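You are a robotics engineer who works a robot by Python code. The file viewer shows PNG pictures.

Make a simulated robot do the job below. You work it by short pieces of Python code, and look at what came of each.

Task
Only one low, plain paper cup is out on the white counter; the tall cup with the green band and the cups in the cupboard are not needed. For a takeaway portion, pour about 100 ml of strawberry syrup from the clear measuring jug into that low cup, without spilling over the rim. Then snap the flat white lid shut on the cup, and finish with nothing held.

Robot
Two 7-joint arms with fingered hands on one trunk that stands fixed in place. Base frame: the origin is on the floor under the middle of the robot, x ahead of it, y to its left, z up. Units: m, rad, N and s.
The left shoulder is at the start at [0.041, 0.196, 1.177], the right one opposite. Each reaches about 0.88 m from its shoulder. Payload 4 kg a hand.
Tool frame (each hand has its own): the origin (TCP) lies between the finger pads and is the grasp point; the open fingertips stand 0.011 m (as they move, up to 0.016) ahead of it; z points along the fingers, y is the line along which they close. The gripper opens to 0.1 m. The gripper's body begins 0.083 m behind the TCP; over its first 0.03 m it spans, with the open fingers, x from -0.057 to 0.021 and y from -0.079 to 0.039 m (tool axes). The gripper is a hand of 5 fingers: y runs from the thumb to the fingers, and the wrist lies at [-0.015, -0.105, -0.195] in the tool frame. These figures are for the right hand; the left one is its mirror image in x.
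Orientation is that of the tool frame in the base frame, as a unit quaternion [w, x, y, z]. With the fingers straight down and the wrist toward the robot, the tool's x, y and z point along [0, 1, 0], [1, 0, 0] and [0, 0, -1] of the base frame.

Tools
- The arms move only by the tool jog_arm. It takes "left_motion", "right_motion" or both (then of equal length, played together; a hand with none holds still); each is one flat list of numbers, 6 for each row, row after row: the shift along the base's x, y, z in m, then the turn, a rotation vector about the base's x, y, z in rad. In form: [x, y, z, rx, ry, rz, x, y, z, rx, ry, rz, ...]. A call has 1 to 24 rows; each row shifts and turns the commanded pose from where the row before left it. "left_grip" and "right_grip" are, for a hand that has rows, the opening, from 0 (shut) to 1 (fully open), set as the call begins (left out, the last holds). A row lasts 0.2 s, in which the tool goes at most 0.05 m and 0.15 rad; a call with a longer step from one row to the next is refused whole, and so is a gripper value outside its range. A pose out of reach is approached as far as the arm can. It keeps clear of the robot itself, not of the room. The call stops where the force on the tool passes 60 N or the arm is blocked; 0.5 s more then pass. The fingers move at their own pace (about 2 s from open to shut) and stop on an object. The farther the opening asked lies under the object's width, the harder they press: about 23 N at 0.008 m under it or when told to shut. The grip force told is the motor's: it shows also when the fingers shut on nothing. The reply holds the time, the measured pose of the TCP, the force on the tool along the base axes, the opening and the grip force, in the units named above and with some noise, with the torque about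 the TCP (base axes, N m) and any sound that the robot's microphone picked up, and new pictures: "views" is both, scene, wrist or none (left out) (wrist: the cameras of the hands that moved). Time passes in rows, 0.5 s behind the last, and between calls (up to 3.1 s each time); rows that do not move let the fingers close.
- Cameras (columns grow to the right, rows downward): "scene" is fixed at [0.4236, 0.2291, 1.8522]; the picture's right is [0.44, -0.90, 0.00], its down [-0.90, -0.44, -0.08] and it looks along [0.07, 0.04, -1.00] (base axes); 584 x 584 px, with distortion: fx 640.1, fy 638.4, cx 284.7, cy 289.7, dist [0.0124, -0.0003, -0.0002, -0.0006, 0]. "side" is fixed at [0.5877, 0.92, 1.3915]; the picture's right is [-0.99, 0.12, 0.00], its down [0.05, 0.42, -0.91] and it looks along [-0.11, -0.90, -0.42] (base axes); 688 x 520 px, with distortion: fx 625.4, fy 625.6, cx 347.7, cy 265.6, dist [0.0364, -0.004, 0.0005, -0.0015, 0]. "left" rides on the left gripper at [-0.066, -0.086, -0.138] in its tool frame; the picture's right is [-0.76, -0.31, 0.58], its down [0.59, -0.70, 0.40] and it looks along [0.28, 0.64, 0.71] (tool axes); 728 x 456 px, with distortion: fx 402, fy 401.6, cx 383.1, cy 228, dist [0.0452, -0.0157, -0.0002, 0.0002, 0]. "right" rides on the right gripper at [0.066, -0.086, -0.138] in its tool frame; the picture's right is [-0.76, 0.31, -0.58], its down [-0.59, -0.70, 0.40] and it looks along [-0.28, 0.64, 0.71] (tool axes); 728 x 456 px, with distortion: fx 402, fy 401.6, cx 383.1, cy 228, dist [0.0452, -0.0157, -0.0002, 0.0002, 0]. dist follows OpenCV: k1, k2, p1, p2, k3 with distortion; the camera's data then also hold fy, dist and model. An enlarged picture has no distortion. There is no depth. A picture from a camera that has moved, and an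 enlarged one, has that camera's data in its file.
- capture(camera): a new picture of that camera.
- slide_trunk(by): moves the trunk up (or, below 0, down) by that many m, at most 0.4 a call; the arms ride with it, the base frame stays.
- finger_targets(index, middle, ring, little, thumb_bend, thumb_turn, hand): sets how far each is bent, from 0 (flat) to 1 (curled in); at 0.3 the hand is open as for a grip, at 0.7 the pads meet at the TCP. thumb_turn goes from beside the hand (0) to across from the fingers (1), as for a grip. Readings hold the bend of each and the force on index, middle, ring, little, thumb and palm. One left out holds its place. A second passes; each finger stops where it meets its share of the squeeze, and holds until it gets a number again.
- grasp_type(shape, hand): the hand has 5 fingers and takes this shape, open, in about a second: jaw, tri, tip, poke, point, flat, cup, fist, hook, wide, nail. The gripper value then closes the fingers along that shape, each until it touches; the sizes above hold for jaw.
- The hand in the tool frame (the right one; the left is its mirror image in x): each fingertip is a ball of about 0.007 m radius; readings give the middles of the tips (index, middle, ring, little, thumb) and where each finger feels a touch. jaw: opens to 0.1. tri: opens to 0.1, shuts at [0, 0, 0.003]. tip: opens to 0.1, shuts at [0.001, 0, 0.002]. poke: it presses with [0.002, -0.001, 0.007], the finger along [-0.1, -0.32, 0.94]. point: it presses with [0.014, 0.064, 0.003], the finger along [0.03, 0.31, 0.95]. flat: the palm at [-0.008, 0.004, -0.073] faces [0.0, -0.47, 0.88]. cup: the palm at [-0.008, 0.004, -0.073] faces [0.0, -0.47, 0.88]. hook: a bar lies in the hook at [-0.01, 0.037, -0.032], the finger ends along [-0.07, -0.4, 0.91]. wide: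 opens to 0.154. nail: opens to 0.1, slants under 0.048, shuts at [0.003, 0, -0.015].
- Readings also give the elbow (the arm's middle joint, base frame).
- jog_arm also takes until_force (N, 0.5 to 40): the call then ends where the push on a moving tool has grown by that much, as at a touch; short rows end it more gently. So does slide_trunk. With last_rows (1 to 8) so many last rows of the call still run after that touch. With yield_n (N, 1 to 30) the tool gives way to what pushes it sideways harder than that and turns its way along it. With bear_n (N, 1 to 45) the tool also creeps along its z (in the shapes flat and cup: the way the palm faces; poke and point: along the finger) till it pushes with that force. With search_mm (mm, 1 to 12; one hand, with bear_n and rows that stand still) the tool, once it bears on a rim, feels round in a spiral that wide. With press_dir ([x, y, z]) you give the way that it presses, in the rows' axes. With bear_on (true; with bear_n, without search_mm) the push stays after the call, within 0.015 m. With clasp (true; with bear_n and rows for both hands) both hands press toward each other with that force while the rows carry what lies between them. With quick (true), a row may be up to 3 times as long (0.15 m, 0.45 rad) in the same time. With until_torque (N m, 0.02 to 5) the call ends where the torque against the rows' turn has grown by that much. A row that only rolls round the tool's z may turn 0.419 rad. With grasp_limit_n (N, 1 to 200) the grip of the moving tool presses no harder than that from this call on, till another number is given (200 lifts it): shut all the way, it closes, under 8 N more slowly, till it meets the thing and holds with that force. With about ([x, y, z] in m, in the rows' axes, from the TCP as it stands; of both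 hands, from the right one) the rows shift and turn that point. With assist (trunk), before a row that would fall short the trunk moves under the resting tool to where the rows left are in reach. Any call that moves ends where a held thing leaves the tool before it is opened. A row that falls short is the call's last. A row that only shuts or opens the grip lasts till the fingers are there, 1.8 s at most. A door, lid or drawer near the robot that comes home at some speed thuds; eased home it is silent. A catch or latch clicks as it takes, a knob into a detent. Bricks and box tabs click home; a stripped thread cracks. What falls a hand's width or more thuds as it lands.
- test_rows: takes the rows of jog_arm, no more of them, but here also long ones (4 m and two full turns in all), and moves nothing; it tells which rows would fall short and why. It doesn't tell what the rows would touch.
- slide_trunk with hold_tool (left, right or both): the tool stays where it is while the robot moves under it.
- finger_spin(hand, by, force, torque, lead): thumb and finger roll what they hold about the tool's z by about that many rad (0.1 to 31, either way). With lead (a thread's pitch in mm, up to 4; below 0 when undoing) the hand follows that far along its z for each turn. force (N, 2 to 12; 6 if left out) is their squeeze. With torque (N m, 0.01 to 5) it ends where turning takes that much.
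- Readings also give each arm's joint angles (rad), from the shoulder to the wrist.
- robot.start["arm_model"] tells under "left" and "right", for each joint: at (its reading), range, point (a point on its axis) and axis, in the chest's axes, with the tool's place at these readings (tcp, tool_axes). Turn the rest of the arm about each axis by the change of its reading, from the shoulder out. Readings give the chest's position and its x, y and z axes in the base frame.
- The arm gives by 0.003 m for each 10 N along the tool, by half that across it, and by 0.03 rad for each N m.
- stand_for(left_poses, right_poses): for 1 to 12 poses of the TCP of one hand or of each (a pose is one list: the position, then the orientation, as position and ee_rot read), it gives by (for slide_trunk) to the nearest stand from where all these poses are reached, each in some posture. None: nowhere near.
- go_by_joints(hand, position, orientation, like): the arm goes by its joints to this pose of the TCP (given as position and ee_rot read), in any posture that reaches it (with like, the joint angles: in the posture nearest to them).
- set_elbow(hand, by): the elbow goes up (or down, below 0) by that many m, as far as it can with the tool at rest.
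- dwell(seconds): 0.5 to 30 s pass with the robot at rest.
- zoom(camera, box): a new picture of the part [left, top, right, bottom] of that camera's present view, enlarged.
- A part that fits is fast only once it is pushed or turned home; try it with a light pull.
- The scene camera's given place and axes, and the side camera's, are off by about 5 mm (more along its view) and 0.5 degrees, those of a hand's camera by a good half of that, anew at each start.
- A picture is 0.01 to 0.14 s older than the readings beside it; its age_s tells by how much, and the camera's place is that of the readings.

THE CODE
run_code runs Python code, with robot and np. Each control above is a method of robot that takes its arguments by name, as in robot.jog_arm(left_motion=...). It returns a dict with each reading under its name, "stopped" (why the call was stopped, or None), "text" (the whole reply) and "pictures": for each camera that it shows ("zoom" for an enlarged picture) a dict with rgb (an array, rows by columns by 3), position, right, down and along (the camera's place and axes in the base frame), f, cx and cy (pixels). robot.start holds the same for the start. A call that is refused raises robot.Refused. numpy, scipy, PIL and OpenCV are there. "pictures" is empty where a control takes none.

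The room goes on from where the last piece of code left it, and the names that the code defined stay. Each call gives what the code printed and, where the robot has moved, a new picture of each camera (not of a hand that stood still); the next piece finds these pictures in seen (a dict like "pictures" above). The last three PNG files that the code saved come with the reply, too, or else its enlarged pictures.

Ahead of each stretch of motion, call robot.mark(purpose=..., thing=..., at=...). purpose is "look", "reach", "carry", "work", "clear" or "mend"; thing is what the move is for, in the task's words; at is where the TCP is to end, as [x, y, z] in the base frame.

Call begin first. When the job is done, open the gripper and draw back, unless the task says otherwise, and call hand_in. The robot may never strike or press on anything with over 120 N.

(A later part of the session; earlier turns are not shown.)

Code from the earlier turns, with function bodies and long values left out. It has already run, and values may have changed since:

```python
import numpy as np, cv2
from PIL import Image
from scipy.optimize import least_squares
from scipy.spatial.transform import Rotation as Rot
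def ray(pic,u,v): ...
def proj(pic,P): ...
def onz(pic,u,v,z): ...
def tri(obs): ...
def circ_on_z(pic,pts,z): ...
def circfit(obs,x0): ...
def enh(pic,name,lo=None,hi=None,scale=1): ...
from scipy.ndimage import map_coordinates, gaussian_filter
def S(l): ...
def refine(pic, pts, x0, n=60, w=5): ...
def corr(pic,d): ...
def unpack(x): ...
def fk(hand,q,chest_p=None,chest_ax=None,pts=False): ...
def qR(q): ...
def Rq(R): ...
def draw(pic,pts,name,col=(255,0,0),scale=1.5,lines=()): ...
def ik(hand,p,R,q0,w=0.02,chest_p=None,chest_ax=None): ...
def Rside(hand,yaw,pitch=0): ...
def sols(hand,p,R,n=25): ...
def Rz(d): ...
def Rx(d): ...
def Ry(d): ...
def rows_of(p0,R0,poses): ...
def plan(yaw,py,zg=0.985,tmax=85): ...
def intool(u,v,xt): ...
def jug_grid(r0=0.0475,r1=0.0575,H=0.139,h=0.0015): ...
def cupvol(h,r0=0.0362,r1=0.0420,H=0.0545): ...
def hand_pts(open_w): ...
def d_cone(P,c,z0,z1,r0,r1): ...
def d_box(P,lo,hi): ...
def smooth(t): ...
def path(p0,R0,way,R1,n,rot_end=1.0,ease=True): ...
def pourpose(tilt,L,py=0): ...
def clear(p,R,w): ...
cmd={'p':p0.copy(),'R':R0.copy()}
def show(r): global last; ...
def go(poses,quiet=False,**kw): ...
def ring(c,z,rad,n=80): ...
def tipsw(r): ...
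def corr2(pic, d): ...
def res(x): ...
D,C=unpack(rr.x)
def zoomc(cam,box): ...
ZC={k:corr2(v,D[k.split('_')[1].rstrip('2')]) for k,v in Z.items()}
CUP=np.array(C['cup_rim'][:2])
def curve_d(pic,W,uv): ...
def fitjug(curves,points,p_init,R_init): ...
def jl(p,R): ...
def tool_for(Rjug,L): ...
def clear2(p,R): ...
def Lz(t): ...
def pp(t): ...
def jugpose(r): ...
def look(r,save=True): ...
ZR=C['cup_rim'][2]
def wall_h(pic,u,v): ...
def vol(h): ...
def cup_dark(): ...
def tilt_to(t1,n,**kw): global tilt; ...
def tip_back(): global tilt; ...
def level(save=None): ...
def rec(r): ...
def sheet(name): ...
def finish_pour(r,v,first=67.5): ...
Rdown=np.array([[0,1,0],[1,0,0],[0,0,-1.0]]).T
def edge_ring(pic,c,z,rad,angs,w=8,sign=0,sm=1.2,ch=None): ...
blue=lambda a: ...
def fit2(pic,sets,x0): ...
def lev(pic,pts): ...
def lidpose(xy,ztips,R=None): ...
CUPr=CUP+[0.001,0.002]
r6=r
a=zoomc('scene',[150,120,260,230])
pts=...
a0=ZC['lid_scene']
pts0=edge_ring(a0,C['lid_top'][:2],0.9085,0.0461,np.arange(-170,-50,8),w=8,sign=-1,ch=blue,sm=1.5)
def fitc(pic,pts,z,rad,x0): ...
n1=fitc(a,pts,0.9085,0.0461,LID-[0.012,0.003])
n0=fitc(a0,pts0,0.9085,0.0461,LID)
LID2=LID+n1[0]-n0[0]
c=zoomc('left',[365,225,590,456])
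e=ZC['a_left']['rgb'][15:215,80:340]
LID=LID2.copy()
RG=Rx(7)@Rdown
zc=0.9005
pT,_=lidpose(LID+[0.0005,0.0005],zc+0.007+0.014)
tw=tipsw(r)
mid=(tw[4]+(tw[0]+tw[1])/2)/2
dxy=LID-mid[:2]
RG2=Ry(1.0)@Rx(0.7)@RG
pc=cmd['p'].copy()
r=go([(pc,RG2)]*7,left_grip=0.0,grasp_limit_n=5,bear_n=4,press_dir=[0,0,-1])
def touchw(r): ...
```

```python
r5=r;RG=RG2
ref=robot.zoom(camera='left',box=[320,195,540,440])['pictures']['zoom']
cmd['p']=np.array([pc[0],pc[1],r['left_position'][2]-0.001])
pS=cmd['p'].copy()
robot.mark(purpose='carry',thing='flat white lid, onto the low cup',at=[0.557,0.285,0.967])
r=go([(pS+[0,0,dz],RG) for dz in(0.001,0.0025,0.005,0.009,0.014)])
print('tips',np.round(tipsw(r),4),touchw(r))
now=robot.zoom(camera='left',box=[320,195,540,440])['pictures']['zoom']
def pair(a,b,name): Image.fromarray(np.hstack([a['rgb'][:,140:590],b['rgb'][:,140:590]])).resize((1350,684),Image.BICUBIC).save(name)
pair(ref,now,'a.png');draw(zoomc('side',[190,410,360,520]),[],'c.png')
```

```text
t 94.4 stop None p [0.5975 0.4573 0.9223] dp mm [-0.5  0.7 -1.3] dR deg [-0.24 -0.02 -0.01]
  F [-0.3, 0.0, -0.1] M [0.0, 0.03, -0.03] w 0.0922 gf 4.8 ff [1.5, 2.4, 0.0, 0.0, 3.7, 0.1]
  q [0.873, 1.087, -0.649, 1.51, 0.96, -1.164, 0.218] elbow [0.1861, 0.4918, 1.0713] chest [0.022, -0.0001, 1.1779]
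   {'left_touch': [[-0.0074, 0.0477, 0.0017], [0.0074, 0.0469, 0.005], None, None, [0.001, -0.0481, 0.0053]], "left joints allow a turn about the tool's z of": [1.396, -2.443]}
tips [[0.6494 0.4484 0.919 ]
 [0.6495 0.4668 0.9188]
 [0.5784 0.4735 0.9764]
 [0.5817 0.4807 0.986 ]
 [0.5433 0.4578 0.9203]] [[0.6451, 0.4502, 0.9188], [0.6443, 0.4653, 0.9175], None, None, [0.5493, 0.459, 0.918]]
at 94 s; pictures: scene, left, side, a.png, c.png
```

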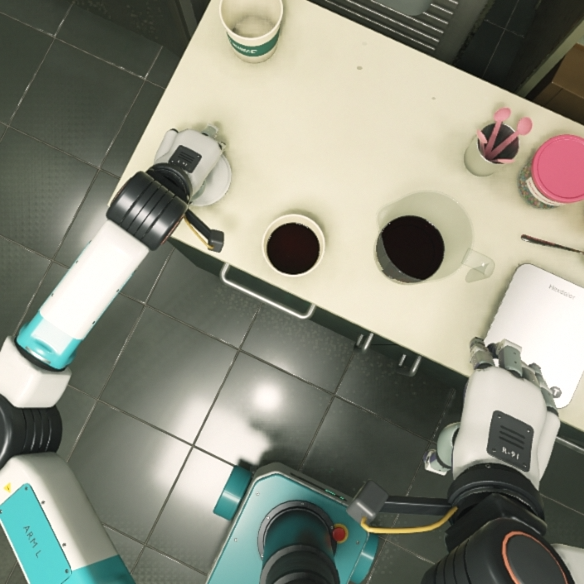

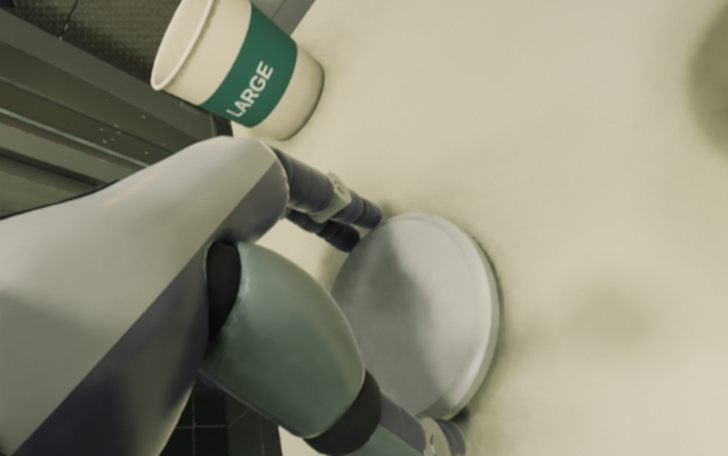

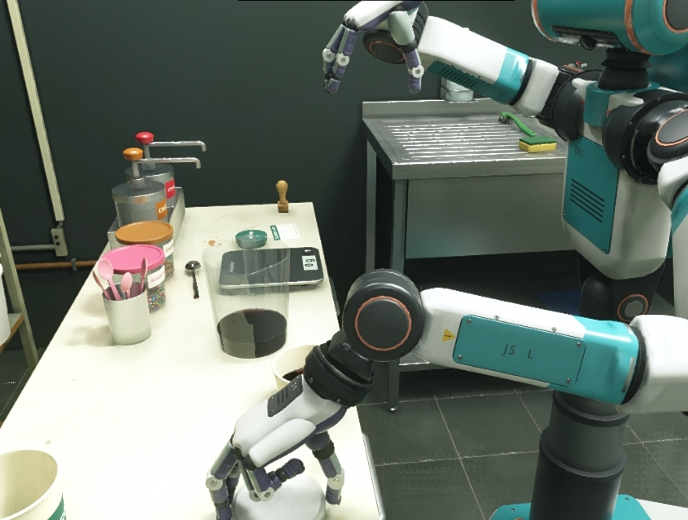

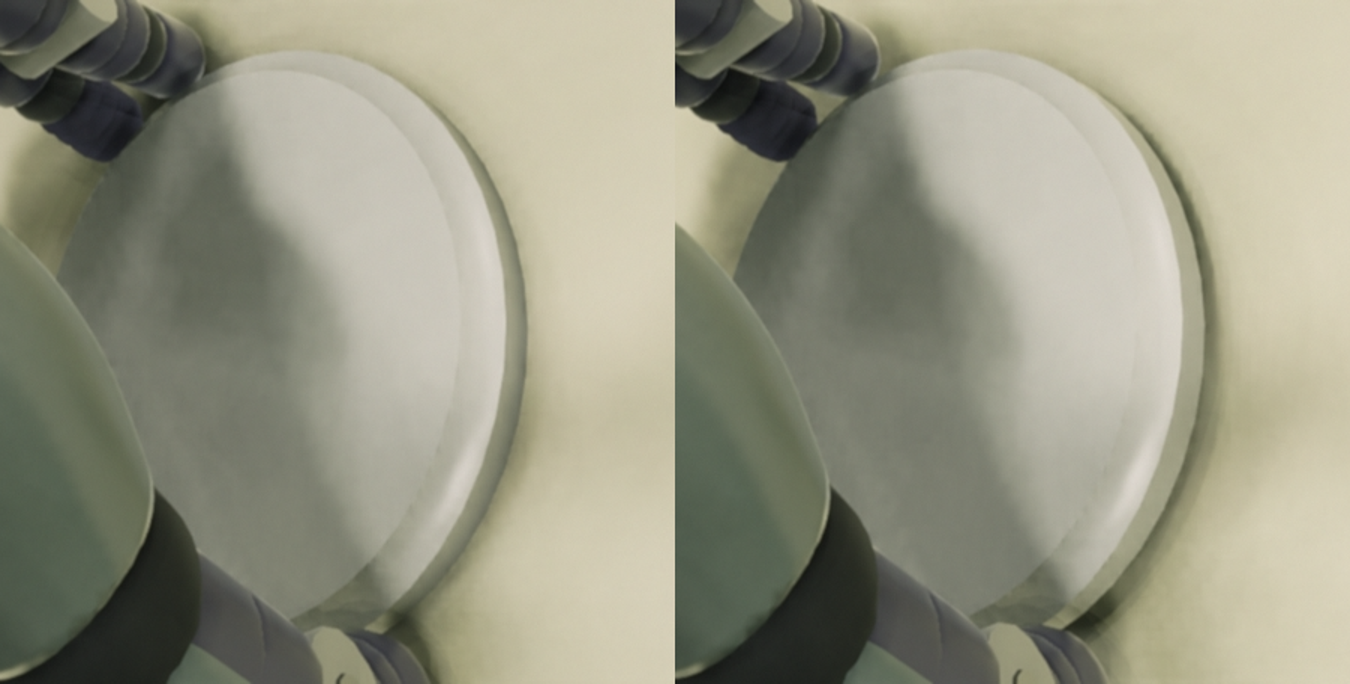

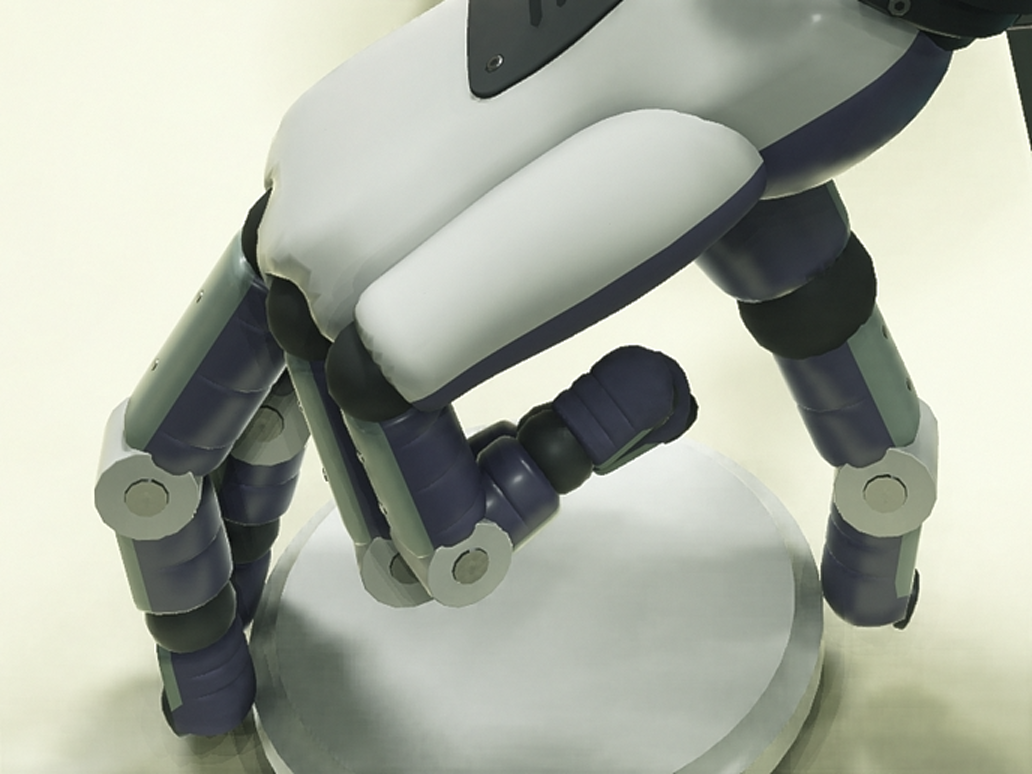

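```python
def lid_edges(pic):
    g=gaussian_filter(pic['rgb'].astype(float).mean(2),1.2);out=[]
    for v in(130,170,210,250,290,330):
        seg=g[v-2:v+3,400:500].mean(0);d=np.gradient(seg)
        i=int(np.argmin(d[:]));out.append(400+i)
    bl=gaussian_filter(blue(pic['rgb'].astype(float)),1.5)
    for u in(320,345,370):
        seg=bl[15:70,u-2:u+3].mean(1);out.append(15+int(np.argmax(np.gradient(seg))))
    return np.array(out)
now2=robot.zoom(camera='left',box=[320,195,540,440])['pictures']['zoom']
e0,e1,e2=lid_edges(ref),lid_edges(now),lid_edges(now2);print(e0,e1,e2)
lid_off=np.array([-0.0005,0.0005,-0.0106])
pH=np.r_[CUPr,0.9605+0.011]-lid_off
pS=cmd['p'].copy()
way=path(pS,RG,[pS+[-0.002,-0.008,0.03],pS+[-0.014,-0.055,0.066],pH+[0.010,0.04,0.011],pH],RG,15)
print([np.round(p,3).tolist() for p,_ in way])
if np.median(np.abs(e2-e1))<=1.5:
    r=go(way+[way[-1]]);r6=r
    now3=robot.zoom(camera='left',box=[320,195,540,440])['pictures']['zoom'];print(lid_edges(now3),touchw(r))
    sc=zoomc('scene',[240,190,350,300]);sd=zoomc('side',[245,300,375,430]);lf=zoomc('left',[330,180,640,456])
    rings=[ring(CUP,ZR,0.0447)]
    draw(lf,[],'a.png');draw(sc,[],'b.png',lines=rings);draw(sd,[],'c.png',lines=rings)
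else: pair(now,now2,'a.png')
```

```text
[462 473 477 475 466 451  34  33  37] [475 487 492 475 483 468  34  32  36] [475 487 492 475 483 468  34  32  36]
[[0.598, 0.455, 0.931], [0.597, 0.453, 0.941], [0.596, 0.449, 0.953], [0.594, 0.441, 0.965], [0.591, 0.429, 0.976], [0.587, 0.413, 0.985], [0.583, 0.396, 0.991], [0.579, 0.378, 0.995], [0.575, 0.36, 0.997], [0.571, 0.342, 0.996], [0.568, 0.327, 0.994], [0.564, 0.312, 0.99], [0.561, 0.3, 0.987], [0.559, 0.291, 0.984], [0.557, 0.284, 0.982]]
t 97.8 stop None p [0.5565 0.2845 0.9803] dp mm [-0.6  0.5 -1.8] dR deg [-0.24 -0.2   0.14]
  F [-0.6, 1.3, -0.7] M [0.03, -0.01, -0.05] w 0.0912 gf 5.7 ff [1.9, 2.7, 0.0, 0.0, 4.0, 0.0]
  q [0.972, 0.942, -0.7, 1.955, 0.796, -1.573, 0.639] elbow [0.2245, 0.4651, 1.0574] chest [0.0219, 0.0, 1.1779]
   {'left_touch': [[-0.0073, 0.047, 0.0026], [0.0072, 0.0468, 0.0046], None, None, [0.0004, -0.0478, 0.0056]], "left joints allow a turn about the tool's z of": [3.316, -2.443]}
[464 487 493 491 483 468  34  32  36] [[0.6035, 0.2777, 0.9761], [0.6032, 0.2923, 0.976], None, None, [0.5086, 0.2855, 0.9755]]
at 98 s; pictures: scene, left, side, a.png, b.png, c.png
```

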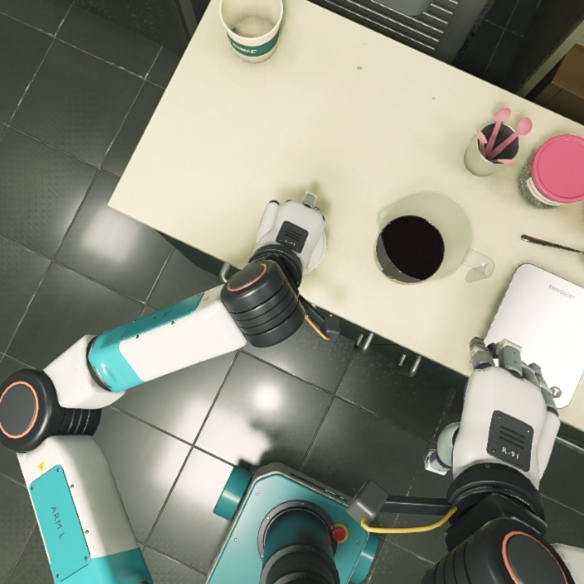

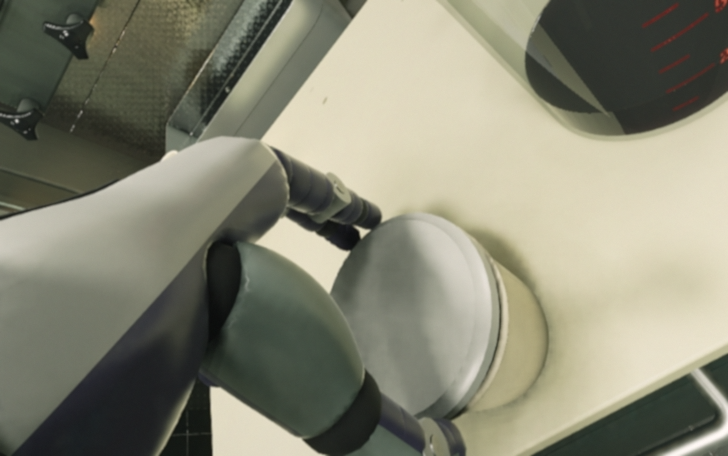

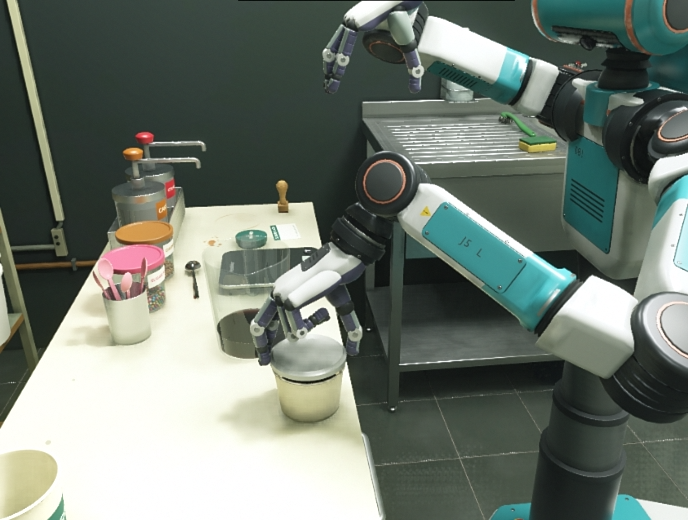

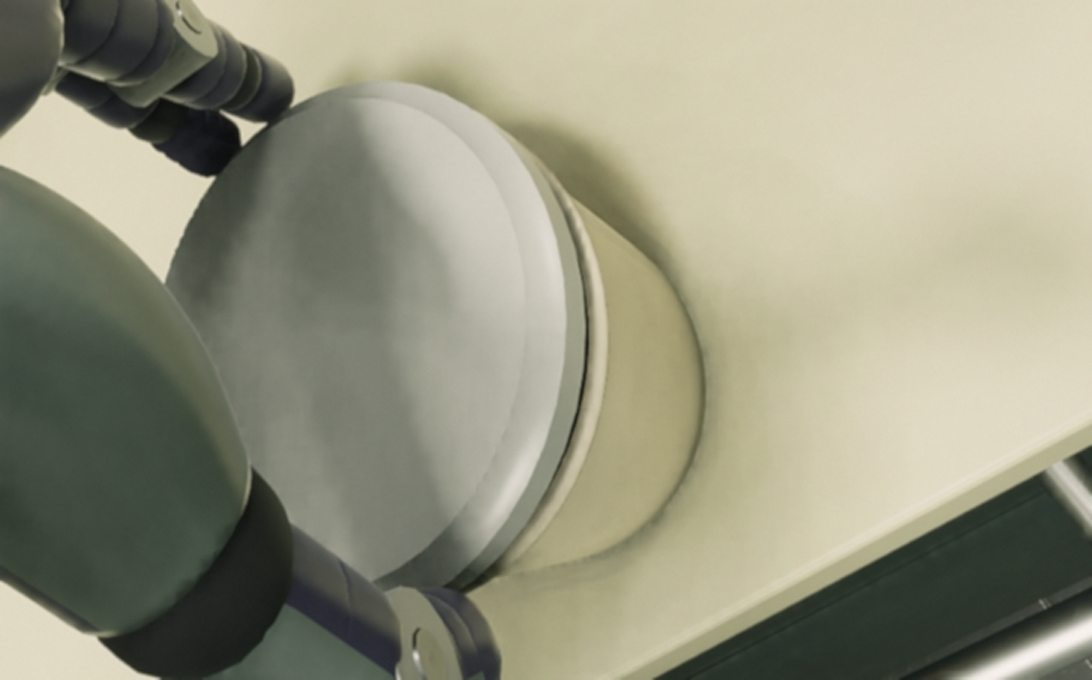

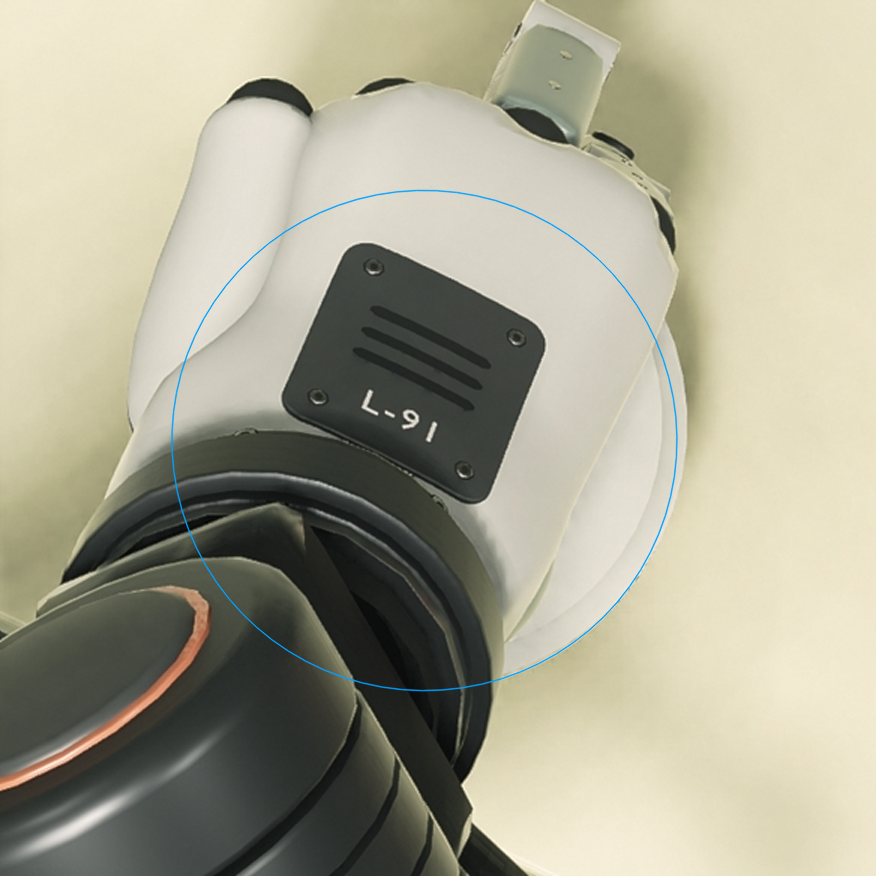

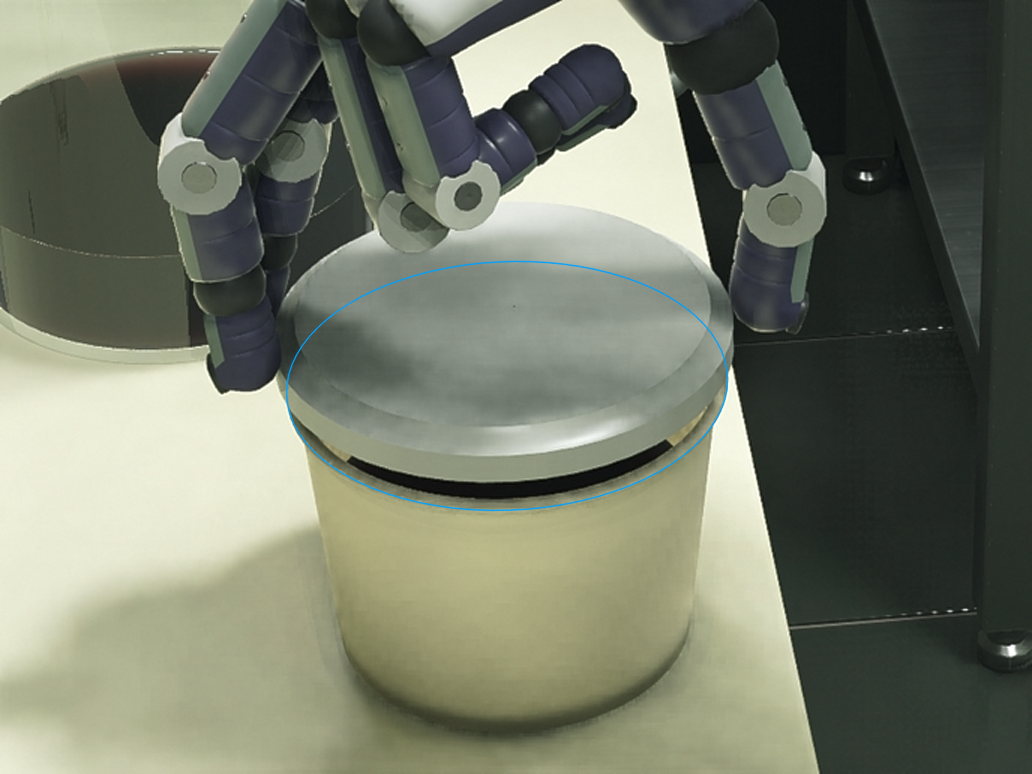

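```python
# cup rim, outer edge, from the pictures without the lid
cs_=ZC['cup_scene'];cd_=ZC['cup_side']
pcs=edge_ring(cs_,CUP,0.960,0.0447,np.arange(-150,60,10),w=5,sign=-1)
cup_sc=least_squares(lambda x:curve_d(cs_,ring(x[:2],0.960,x[2],200),np.array(pcs))*1000,[*CUP,0.0447],loss='soft_l1',f_scale=.2,x_scale=.001);print('cup scene',cup_sc.x,np.round(cup_sc.fun,1))
pcd=[(135,168),(537,160)]
cup_sd=least_squares(lambda x:curve_d(cd_,ring([x[0],cup_sc.x[1]],0.960,x[1],200),np.array(pcd))*1000,[CUP[0],0.0447],x_scale=.001);print('cup side x,r',cup_sd.x)
def S2(l): return [((u+.5)/1.5-.5,(v+.5)/1.5-.5) for u,v in l]
pl_sc=edge_ring(sc,CUP,0.976,0.0461,np.arange(-155,-70,6),w=10,sign=-1,ch=blue,sm=1.5)
pt_sc=S2([(661,420),(640,530),(580,605)])
side_top=S2([(295,322),(711,305),(500,427),(400,412),(620,403),(560,203),(650,230)])
side_sk=S2([(500,455),(400,441),(620,433)])
side_bot=S2([(500,481),(400,467),(620,459)])
side_ext=S2([(277,338),(734,325)])
def f(x):
    c=x[:2];z=x[2]
    return np.r_[curve_d(sc,ring(c,z+x[4],x[3],200),np.array(pl_sc)),curve_d(sd,ring(c,z+x[5],x[6],200),np.array(side_top)),curve_d(sd,ring(c,z+x[4],x[3],200),np.array(side_sk)),curve_d(sd,ring(c,z,x[3],200),np.array(side_bot)),
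       (x[3]-0.0462)*3,(x[6]-0.0416)*3]*1000
q=least_squares(f,[*CUP,0.969,0.0461,0.0065,0.0095,0.0416],loss='soft_l1',f_scale=.3,x_scale=.001);print(np.round(q.x,4),np.round(q.fun,1))
c=q.x[:2];z=q.x[2]
L=[ring(c,z,q.x[3]),ring(c,z+q.x[4],q.x[3]),ring(c,z+q.x[5],q.x[6])]
draw(sc,[],'b.png',lines=L[1:]);draw(sd,[np.r_[c,z+q.x[5]]],'c.png',lines=L+[ring([cup_sd.x[0],cup_sc.x[1]],0.960,cup_sd.x[1])])
# the same from the hand camera
lid_l=S2([(586,330),(575,250),(570,440),(535,520)]);
pcl=edge_ring(lf,CUPr,0.9595,0.0447,np.arange(-150,-85,6),w=10,sign=-1)
im=cv2.resize(lf['rgb'],None,fx=1.5,fy=1.5,interpolation=cv2.INTER_CUBIC)
draw(lf,[],'a.png',lines=[ring(c+[0.001,0.002],z,0.0462),ring(c+[0.001,0.002],z+q.x[4],0.0462),ring(cup_sc.x[:2]+[0.001,0.002],0.960,0.0447),ring(cup_sc.x[:2]+[0.001,0.002],0.901,0.0367)])
```

```text
cup scene [0.55581578 0.28249556 0.04463841] [ 0.1  0.1  0.  -0.  -0.1 -0.1 -0.1 -0.1 -0.   0.1  0.1  0.1  0.   0.
  0.   0.   0.  -0.  -0.  -0.  -0. ]
cup side x,r [0.55544328 0.04472646]
[0.5555 0.2833 0.9704 0.0462 0.006  0.0089 0.0416] [ 2.3  1.7  0.4  0.   0.  -0.1 -0.1 -0.1 -0.1 -0.2 -0.1 -0.  -0.   0.
  0.7 -0.3  0.1 -0.3 -0.3 -0.1 -0.3  0.3 -0.3 -0.1  0.3 -0.2 -0.1  0.1
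 -0.1]
at 98 s; pictures: b.png, c.png, a.png
```

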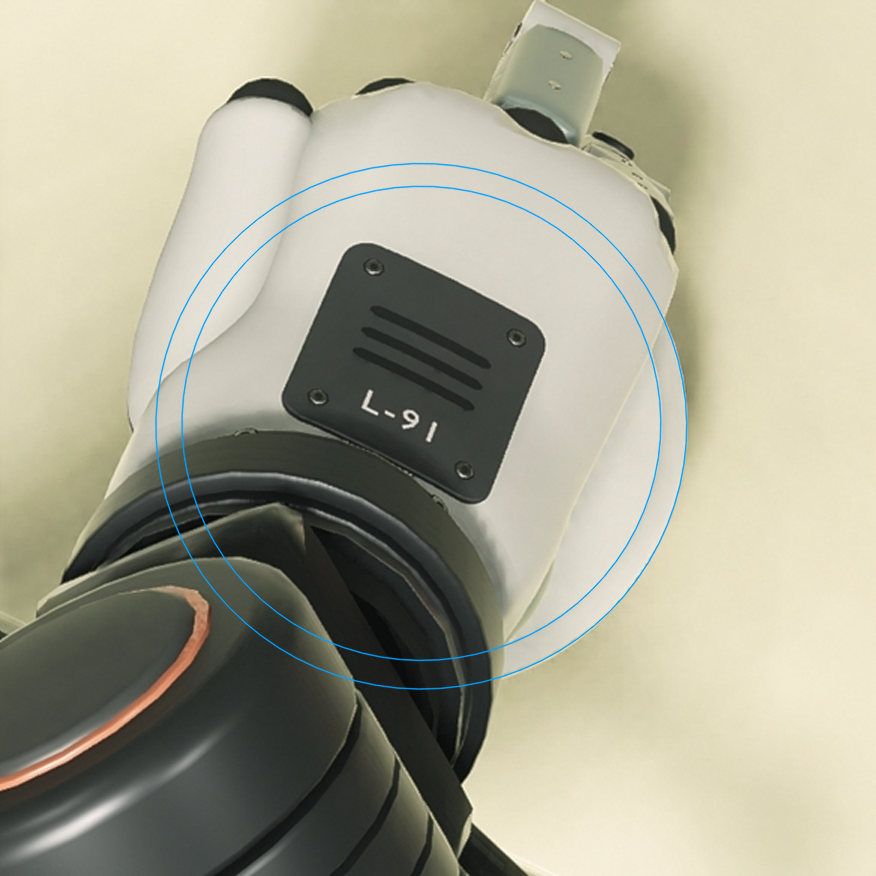

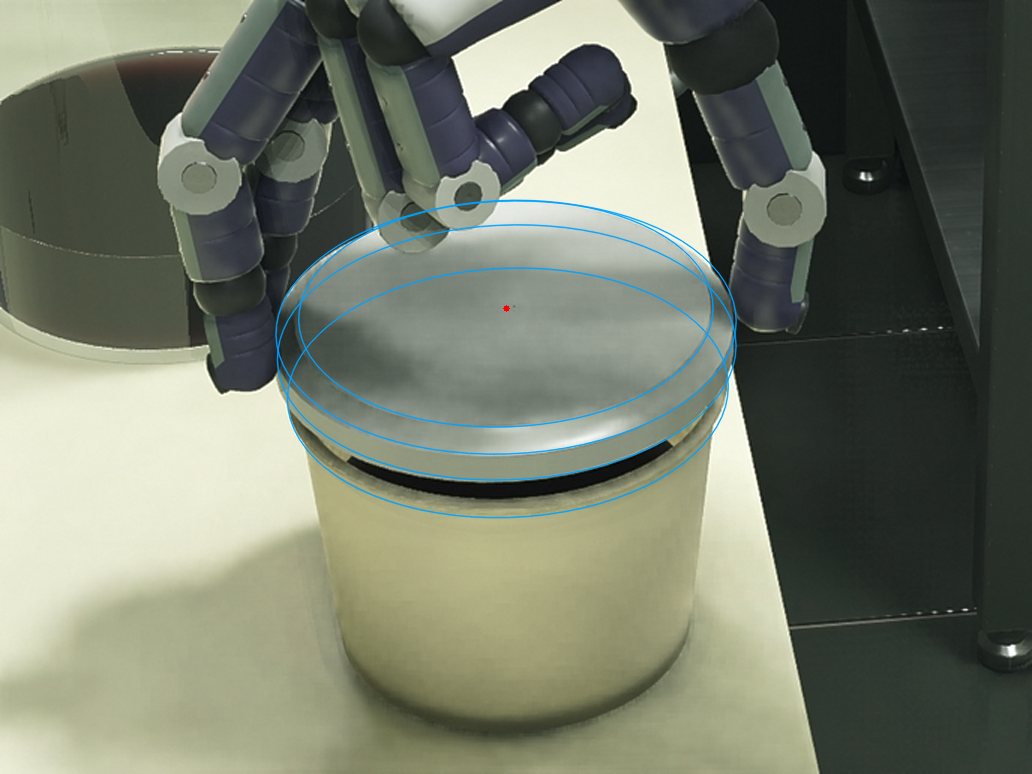

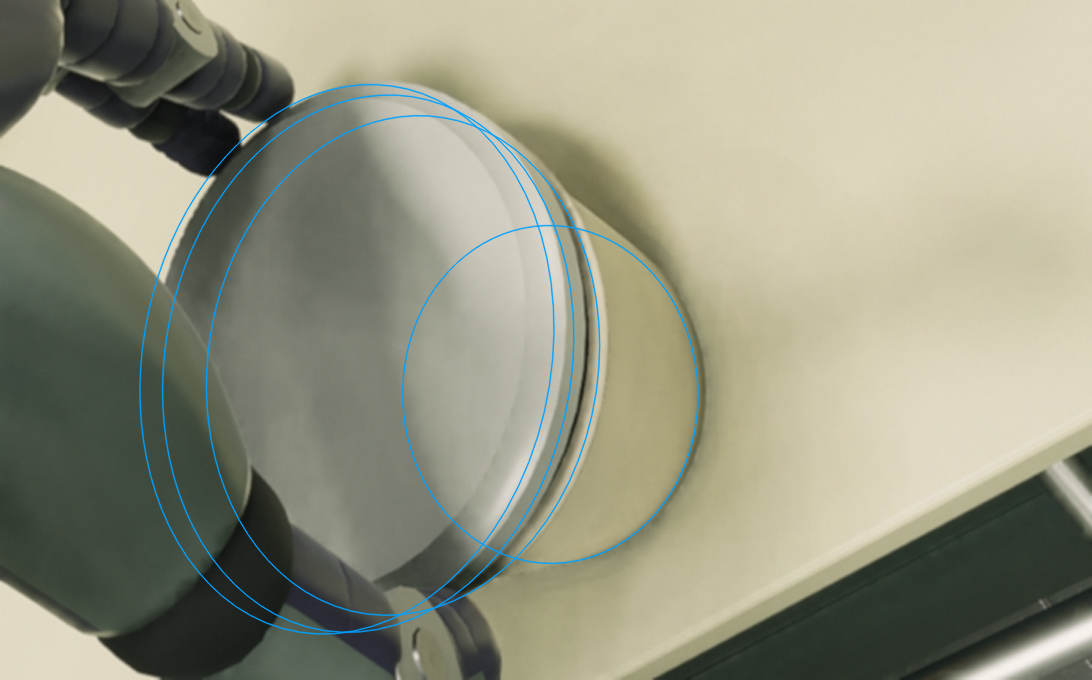

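```python
tgt=np.array(r6['left_position'][:2])+[0.0,-0.0005]
pS=cmd['p'].copy()
r=go([(pS+[0,-0.0005*e,-0.0065*e],RG) for e in(0.35,0.7,1.0)])
dxy=tgt-np.array(r['left_position'][:2]);print('dxy',dxy)
if np.linalg.norm(dxy)<0.0006: dxy*=0
pS=cmd['p'].copy()
r=go([(pS+np.r_[dxy*min(1,i/2),-0.001*max(0,i-1)],RG) for i in range(1,15)],until_force=2.5)
print(touchw(r));print([l for l in r['text'].split('\n') if 'sound' in l or 'hear' in l])
sc=zoomc('scene',[240,190,350,300]);sd=zoomc('side',[245,300,375,430]);lf=zoomc('left',[330,180,640,456])
draw(lf,[],'a.png');draw(sc,[],'b.png',lines=[ring(CUP,0.963,0.0462)]);draw(sd,[],'c.png')
```

```text
t 98.7 stop None p [0.5573 0.2843 0.9744] dp mm [ 0.2  0.8 -1.2] dR deg [-0.24 -0.02 -0.01]
  F [0.8, 0.6, -0.9] M [0.0, 0.0, 0.01] w 0.0912 gf 4.9 ff [1.9, 2.8, 0.1, 0.0, 4.2, 0.0]
  q [0.976, 0.951, -0.726, 1.95, 0.794, -1.548, 0.649] elbow [0.2244, 0.4651, 1.0603] chest [0.022, -0.0001, 1.1781]
   {'left_touch': [[-0.0077, 0.0466, 0.0029], [0.0069, 0.047, 0.0053], None, None, [0.0008, -0.0483, 0.0059]], "left joints allow a turn about the tool's z of": [3.316, -2.443]}
dxy [-0.0008 -0.0003]
t 101.5 stop stopped in row 11 (left hand): the force on the tool changed by as much as was asked; the commanded pose now lies on the row's line, as far along as the tool got p [0.557  0.2835 0.9666] dp mm [0.7 0.3 4. ] dR deg [-0.24 -0.2   0.14]
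  F [-1.3, -1.2, 1.9] M [-0.03, 0.03, -0.01] w 0.0909 gf 4.8 ff [1.7, 2.8, 0.0, 0.0, 4.9, 0.0]
  q [0.958, 0.953, -0.728, 1.955, 0.784, -1.536, 0.656] elbow [0.2242, 0.4638, 1.0586] chest [0.0217, -0.0002, 1.1781]
   {'left_touch': [[-0.0079, 0.0468, 0.002], [0.0069, 0.0468, 0.0046], None, None, [0.0013, -0.0482, 0.005]], "left joints allow a turn about the tool's z of": [3.491, -2.443], 'heard': 'snap', 'stopped in row 11 (left hand)': "the force on the tool changed by as much as was asked; the commanded pose now lies on the row's line, as far along as the tool got"}
[[0.6038, 0.276, 0.9629], [0.6037, 0.291, 0.9623], None, None, [0.5087, 0.2853, 0.9625]]
['heard: snap']
at 101 s; pictures: scene, left, side, a.png, b.png, c.png
```

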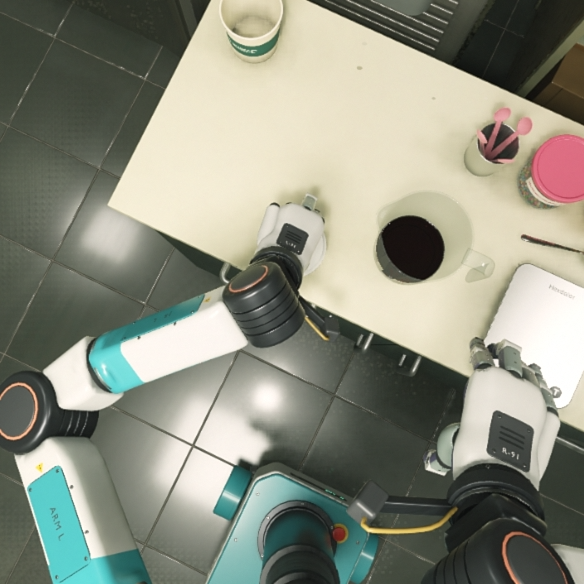

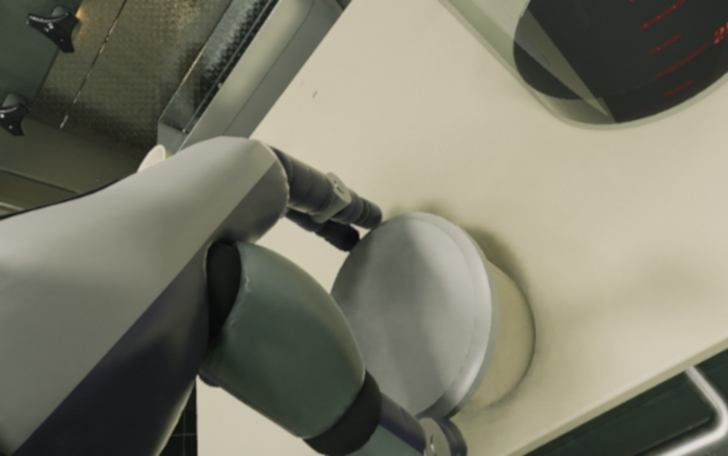

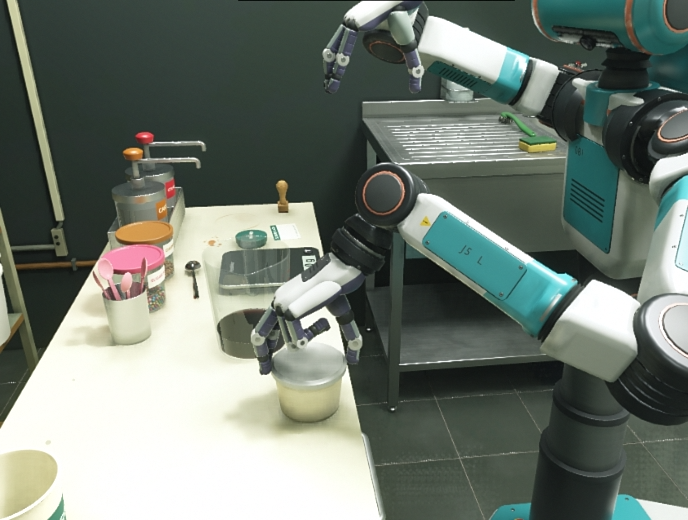

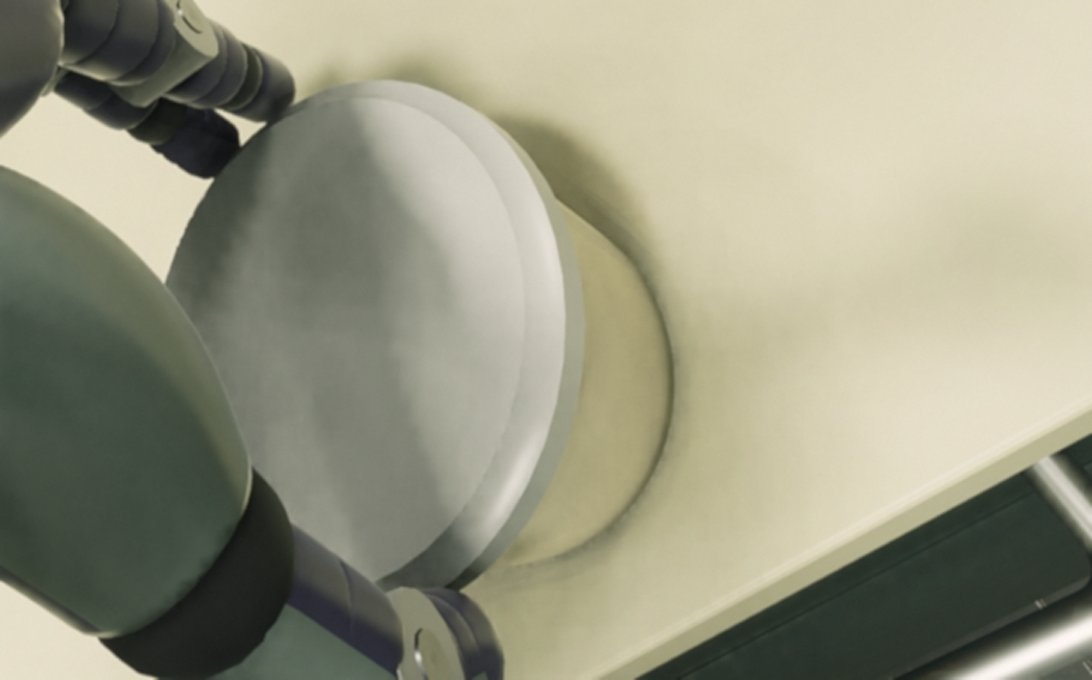

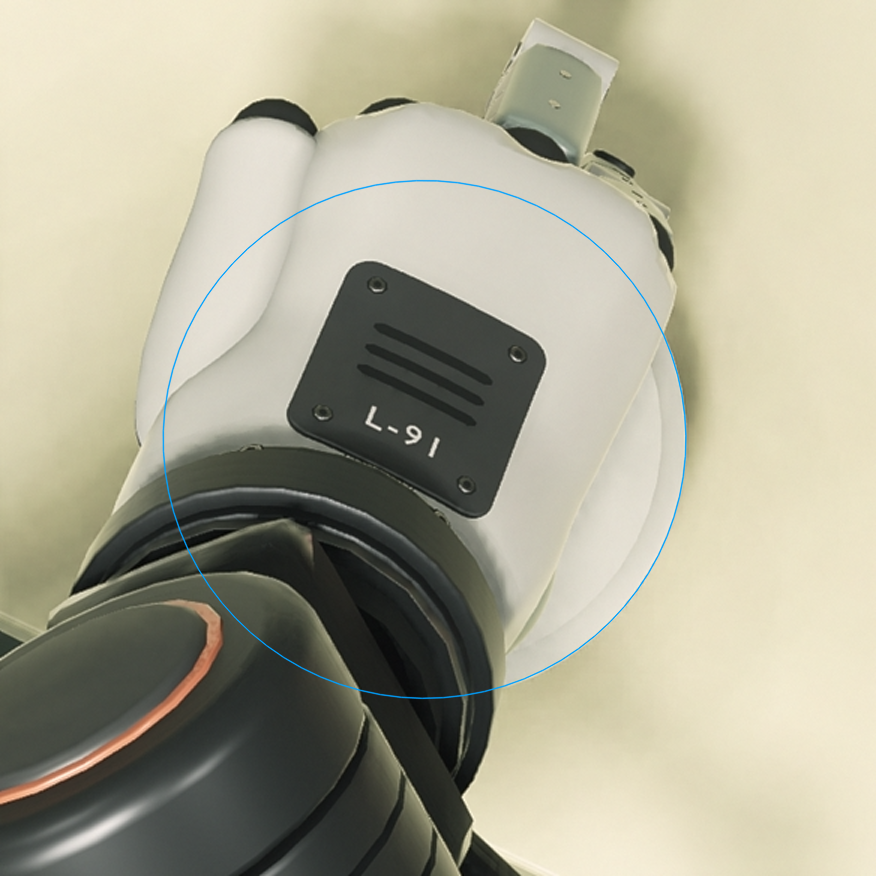

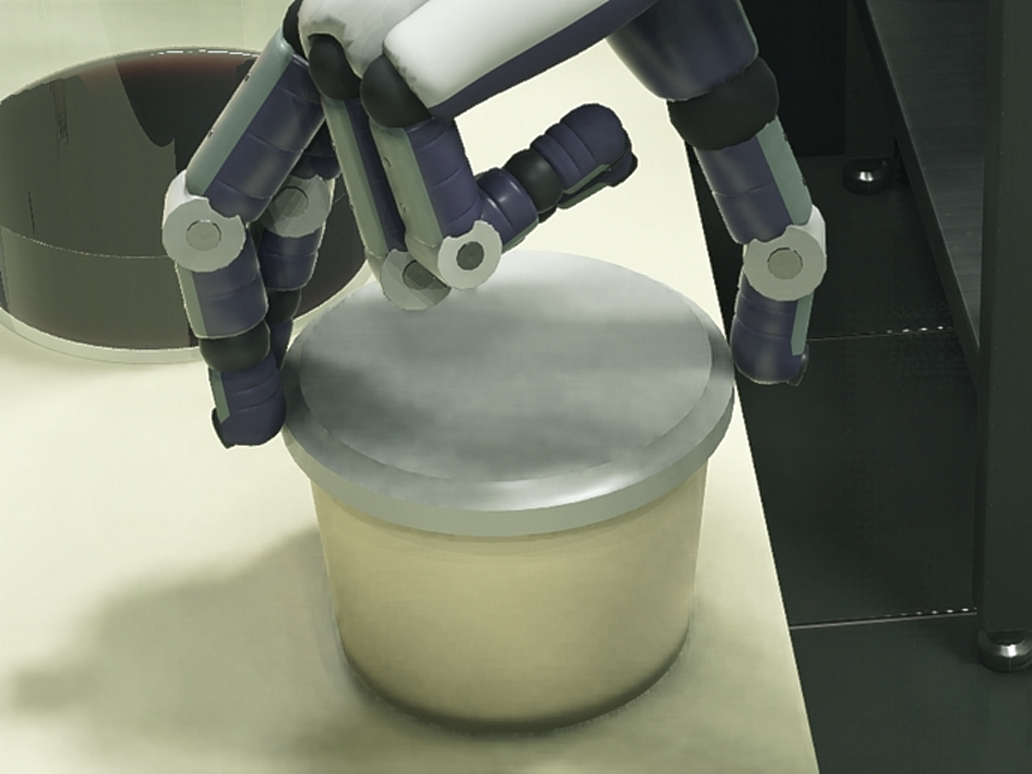

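```python
cmd['p']=np.r_[cmd['p'][:2],r['left_position'][2]]
sd0=sd;z_before=r['left_position'][2]
robot.mark(purpose='work',thing='press the flat white lid home on the low cup',at=[0.557,0.2835,0.965])
pS=cmd['p'].copy()
r=go([(pS+[0,0,-0.0008*i],RG) for i in range(1,6)]+[(pS+[0,0,-0.004],RG)],until_force=6)
print(touchw(r),r.get('heard'))
sd=zoomc('side',[245,300,375,430])
def edges_side(p):
    g=gaussian_filter(blue(p['rgb'].astype(float)),1.0);out=[]
    for u in(240,280,330,380,420,450):
        seg=g[300:380,u-3:u+4].mean(1);d=np.gradient(seg);i=int(np.argmin(d));out.append(300+i+0.5*(d[i-1]-d[i+1])/(d[i-1]-2*d[i]+d[i+1]) if 0<i<79 else np.nan)
    return np.round(out,1)
print(edges_side(sd0),edges_side(sd));draw(sd,[],'c.png')
```

```text
t 103.0 stop None p [0.5567 0.283  0.9663] dp mm [ 0.4 -0.2  3.7] dR deg [-0.16 -0.27 -0.03]
  F [-1.3, -0.6, 4.6] M [0.0, 0.03, 0.02] w 0.0909 gf 5.0 ff [1.9, 3.3, 0.0, 0.0, 6.3, 0.0]
  q [0.955, 0.953, -0.73, 1.953, 0.778, -1.532, 0.658] elbow [0.2217, 0.4631, 1.0588] chest [0.0213, -0.0003, 1.1781]
   {'left_touch': [[-0.0086, 0.0473, 0.0012], [0.0077, 0.0476, 0.0041], None, None, [0.0018, -0.0476, 0.0045]], "left joints allow a turn about the tool's z of": [3.491, -2.443]}
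[[0.604, 0.2746, 0.9634], [0.6043, 0.2911, 0.9626], None, None, [0.5091, 0.2854, 0.9627]] None
[340.2 352.6 357.  334.9 340.1 324.1] [341.3 353.6 357.7 335.4 340.5 324.5]
at 103 s; pictures: scene, side, c.png
```

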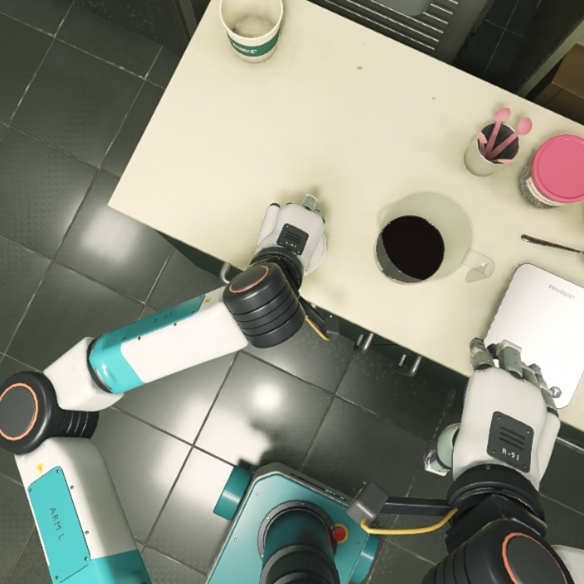

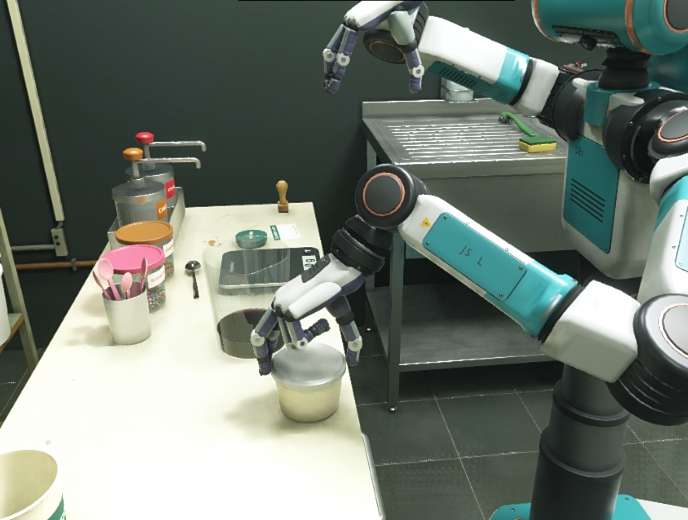

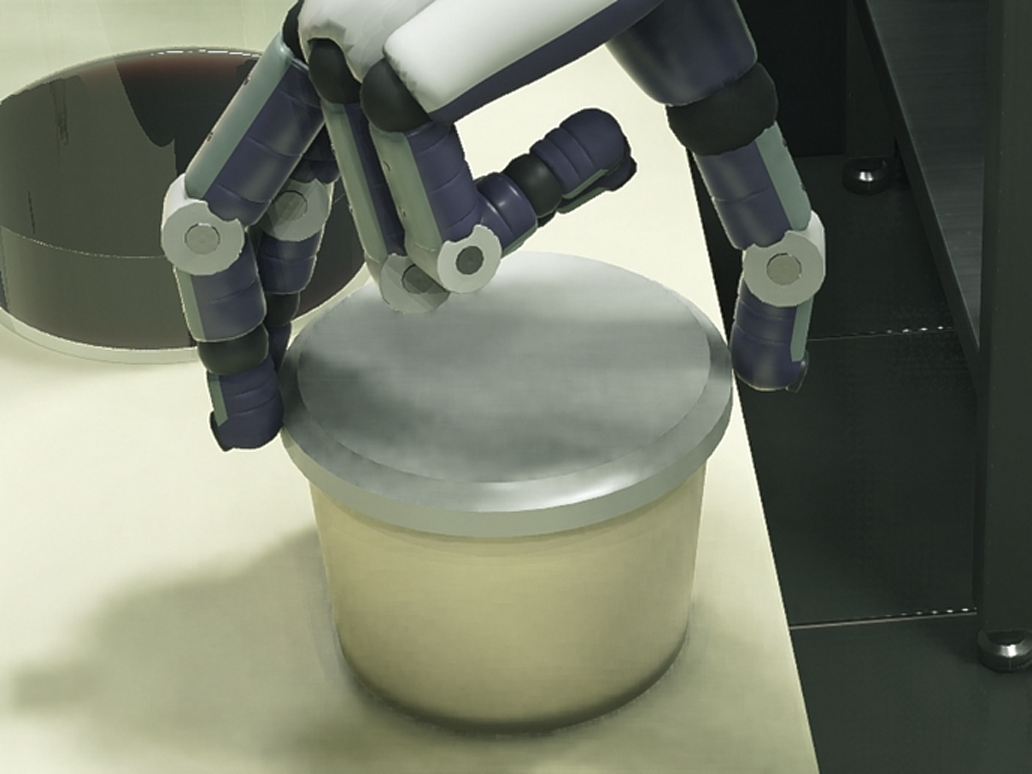

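```python
def edges_bot(p):
    g=gaussian_filter(p['rgb'].astype(float).mean(2),1.0);out=[]
    for u in(290,320,350,380):
        seg=g[455:510,u-3:u+4].mean(1);d=np.gradient(seg);i=int(np.argmax(d));out.append(455+i)
    return out
def edges_wall(p):
    g=gaussian_filter(p['rgb'].astype(float).mean(2),1.0)
    return np.round(g[440:500:4,345:355].mean(1)).astype(int)
zm=r['left_position'][2];pS=cmd['p'].copy();sd1=sd
r=go([(np.r_[pS[:2],z],RG) for z in(zm-0.002,zm,zm+0.002,zm+0.004)]+[(np.r_[pS[:2],zm+0.004],RG)]*3)
sd2=zoomc('side',[245,300,375,430]);print(r.get('heard'))
print(edges_side(sd1),edges_side(sd2));print(edges_bot(sd1),edges_bot(sd2));print(edges_wall(sd1));print(edges_wall(sd2))
Image.fromarray(np.hstack([sd1['rgb'][150:516,150:520],sd2['rgb'][150:516,150:520]])).resize((1332,659),Image.BICUBIC).save('a.png')
if not r['stopped']:
    r=go([(np.r_[pS[:2],z],RG) for z in(zm+0.0025,zm+0.001,zm-0.0005,zm-0.002)]);print(r.get('heard'))
    print(edges_side(zoomc('side',[245,300,375,430])))
```

```text
t 104.5 stop None p [0.5575 0.2834 0.9694] dp mm [ 1.2  0.2 -0.9] dR deg [-0.16 -0.11  0.06]
  F [0.1, 0.2, -0.3] M [0.04, 0.05, 0.0] w 0.0895 gf 4.8 ff [1.5, 2.8, 0.1, 0.1, 3.8, 0.1]
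  q [0.963, 0.953, -0.724, 1.953, 0.789, -1.543, 0.653] elbow [0.2234, 0.4656, 1.0599] chest [0.022, -0.0001, 1.1781]
   {'left_mean force': [0.16, -0.11, -0.42], 'left_touch': [[-0.0079, 0.0452, 0.0029], [0.0079, 0.0462, 0.0054], None, None, [0.0003, -0.0468, 0.0057]], 'right_mean force': [-0.08, 0.38, -0.12], "left joints allow a turn about the tool's z of": [3.491, -2.443]}
None
[341.3 353.6 357.7 335.4 340.5 324.5] [341.3 353.8 358.5 336.5 342.1 326.5]
[483, 494, 493, 484] [488, 494, 494, 485]
[146 145 140 137 133 130 127 123 117 104  78  58  60  78 100]
[147 146 142 138 134 131 128 125 120 108  84  62  57  66  92]
t 105.5 stop None p [0.5574 0.2847 0.969 ] dp mm [1.1 1.5 4.7] dR deg [ 0.   -0.28  0.13]
  F [-0.2, 0.2, 6.5] M [0.02, 0.08, 0.03] w 0.0899 gf 4.9 ff [2.3, 3.6, 0.0, 0.0, 6.5, 0.0]
  q [0.96, 0.951, -0.726, 1.953, 0.782, -1.538, 0.654] elbow [0.2222, 0.4624, 1.0609] chest [0.0215, -0.0003, 1.1782]
   {'left_touch': [[-0.0067, 0.0461, 0.004], [0.0088, 0.0475, 0.006], None, None, [0.0015, -0.048, 0.0059]], "left joints allow a turn about the tool's z of": [3.491, -2.443]}
None
[341.9 354.5 359.  336.8 342.1 326.7]
at 106 s; pictures: scene, side, a.png
```

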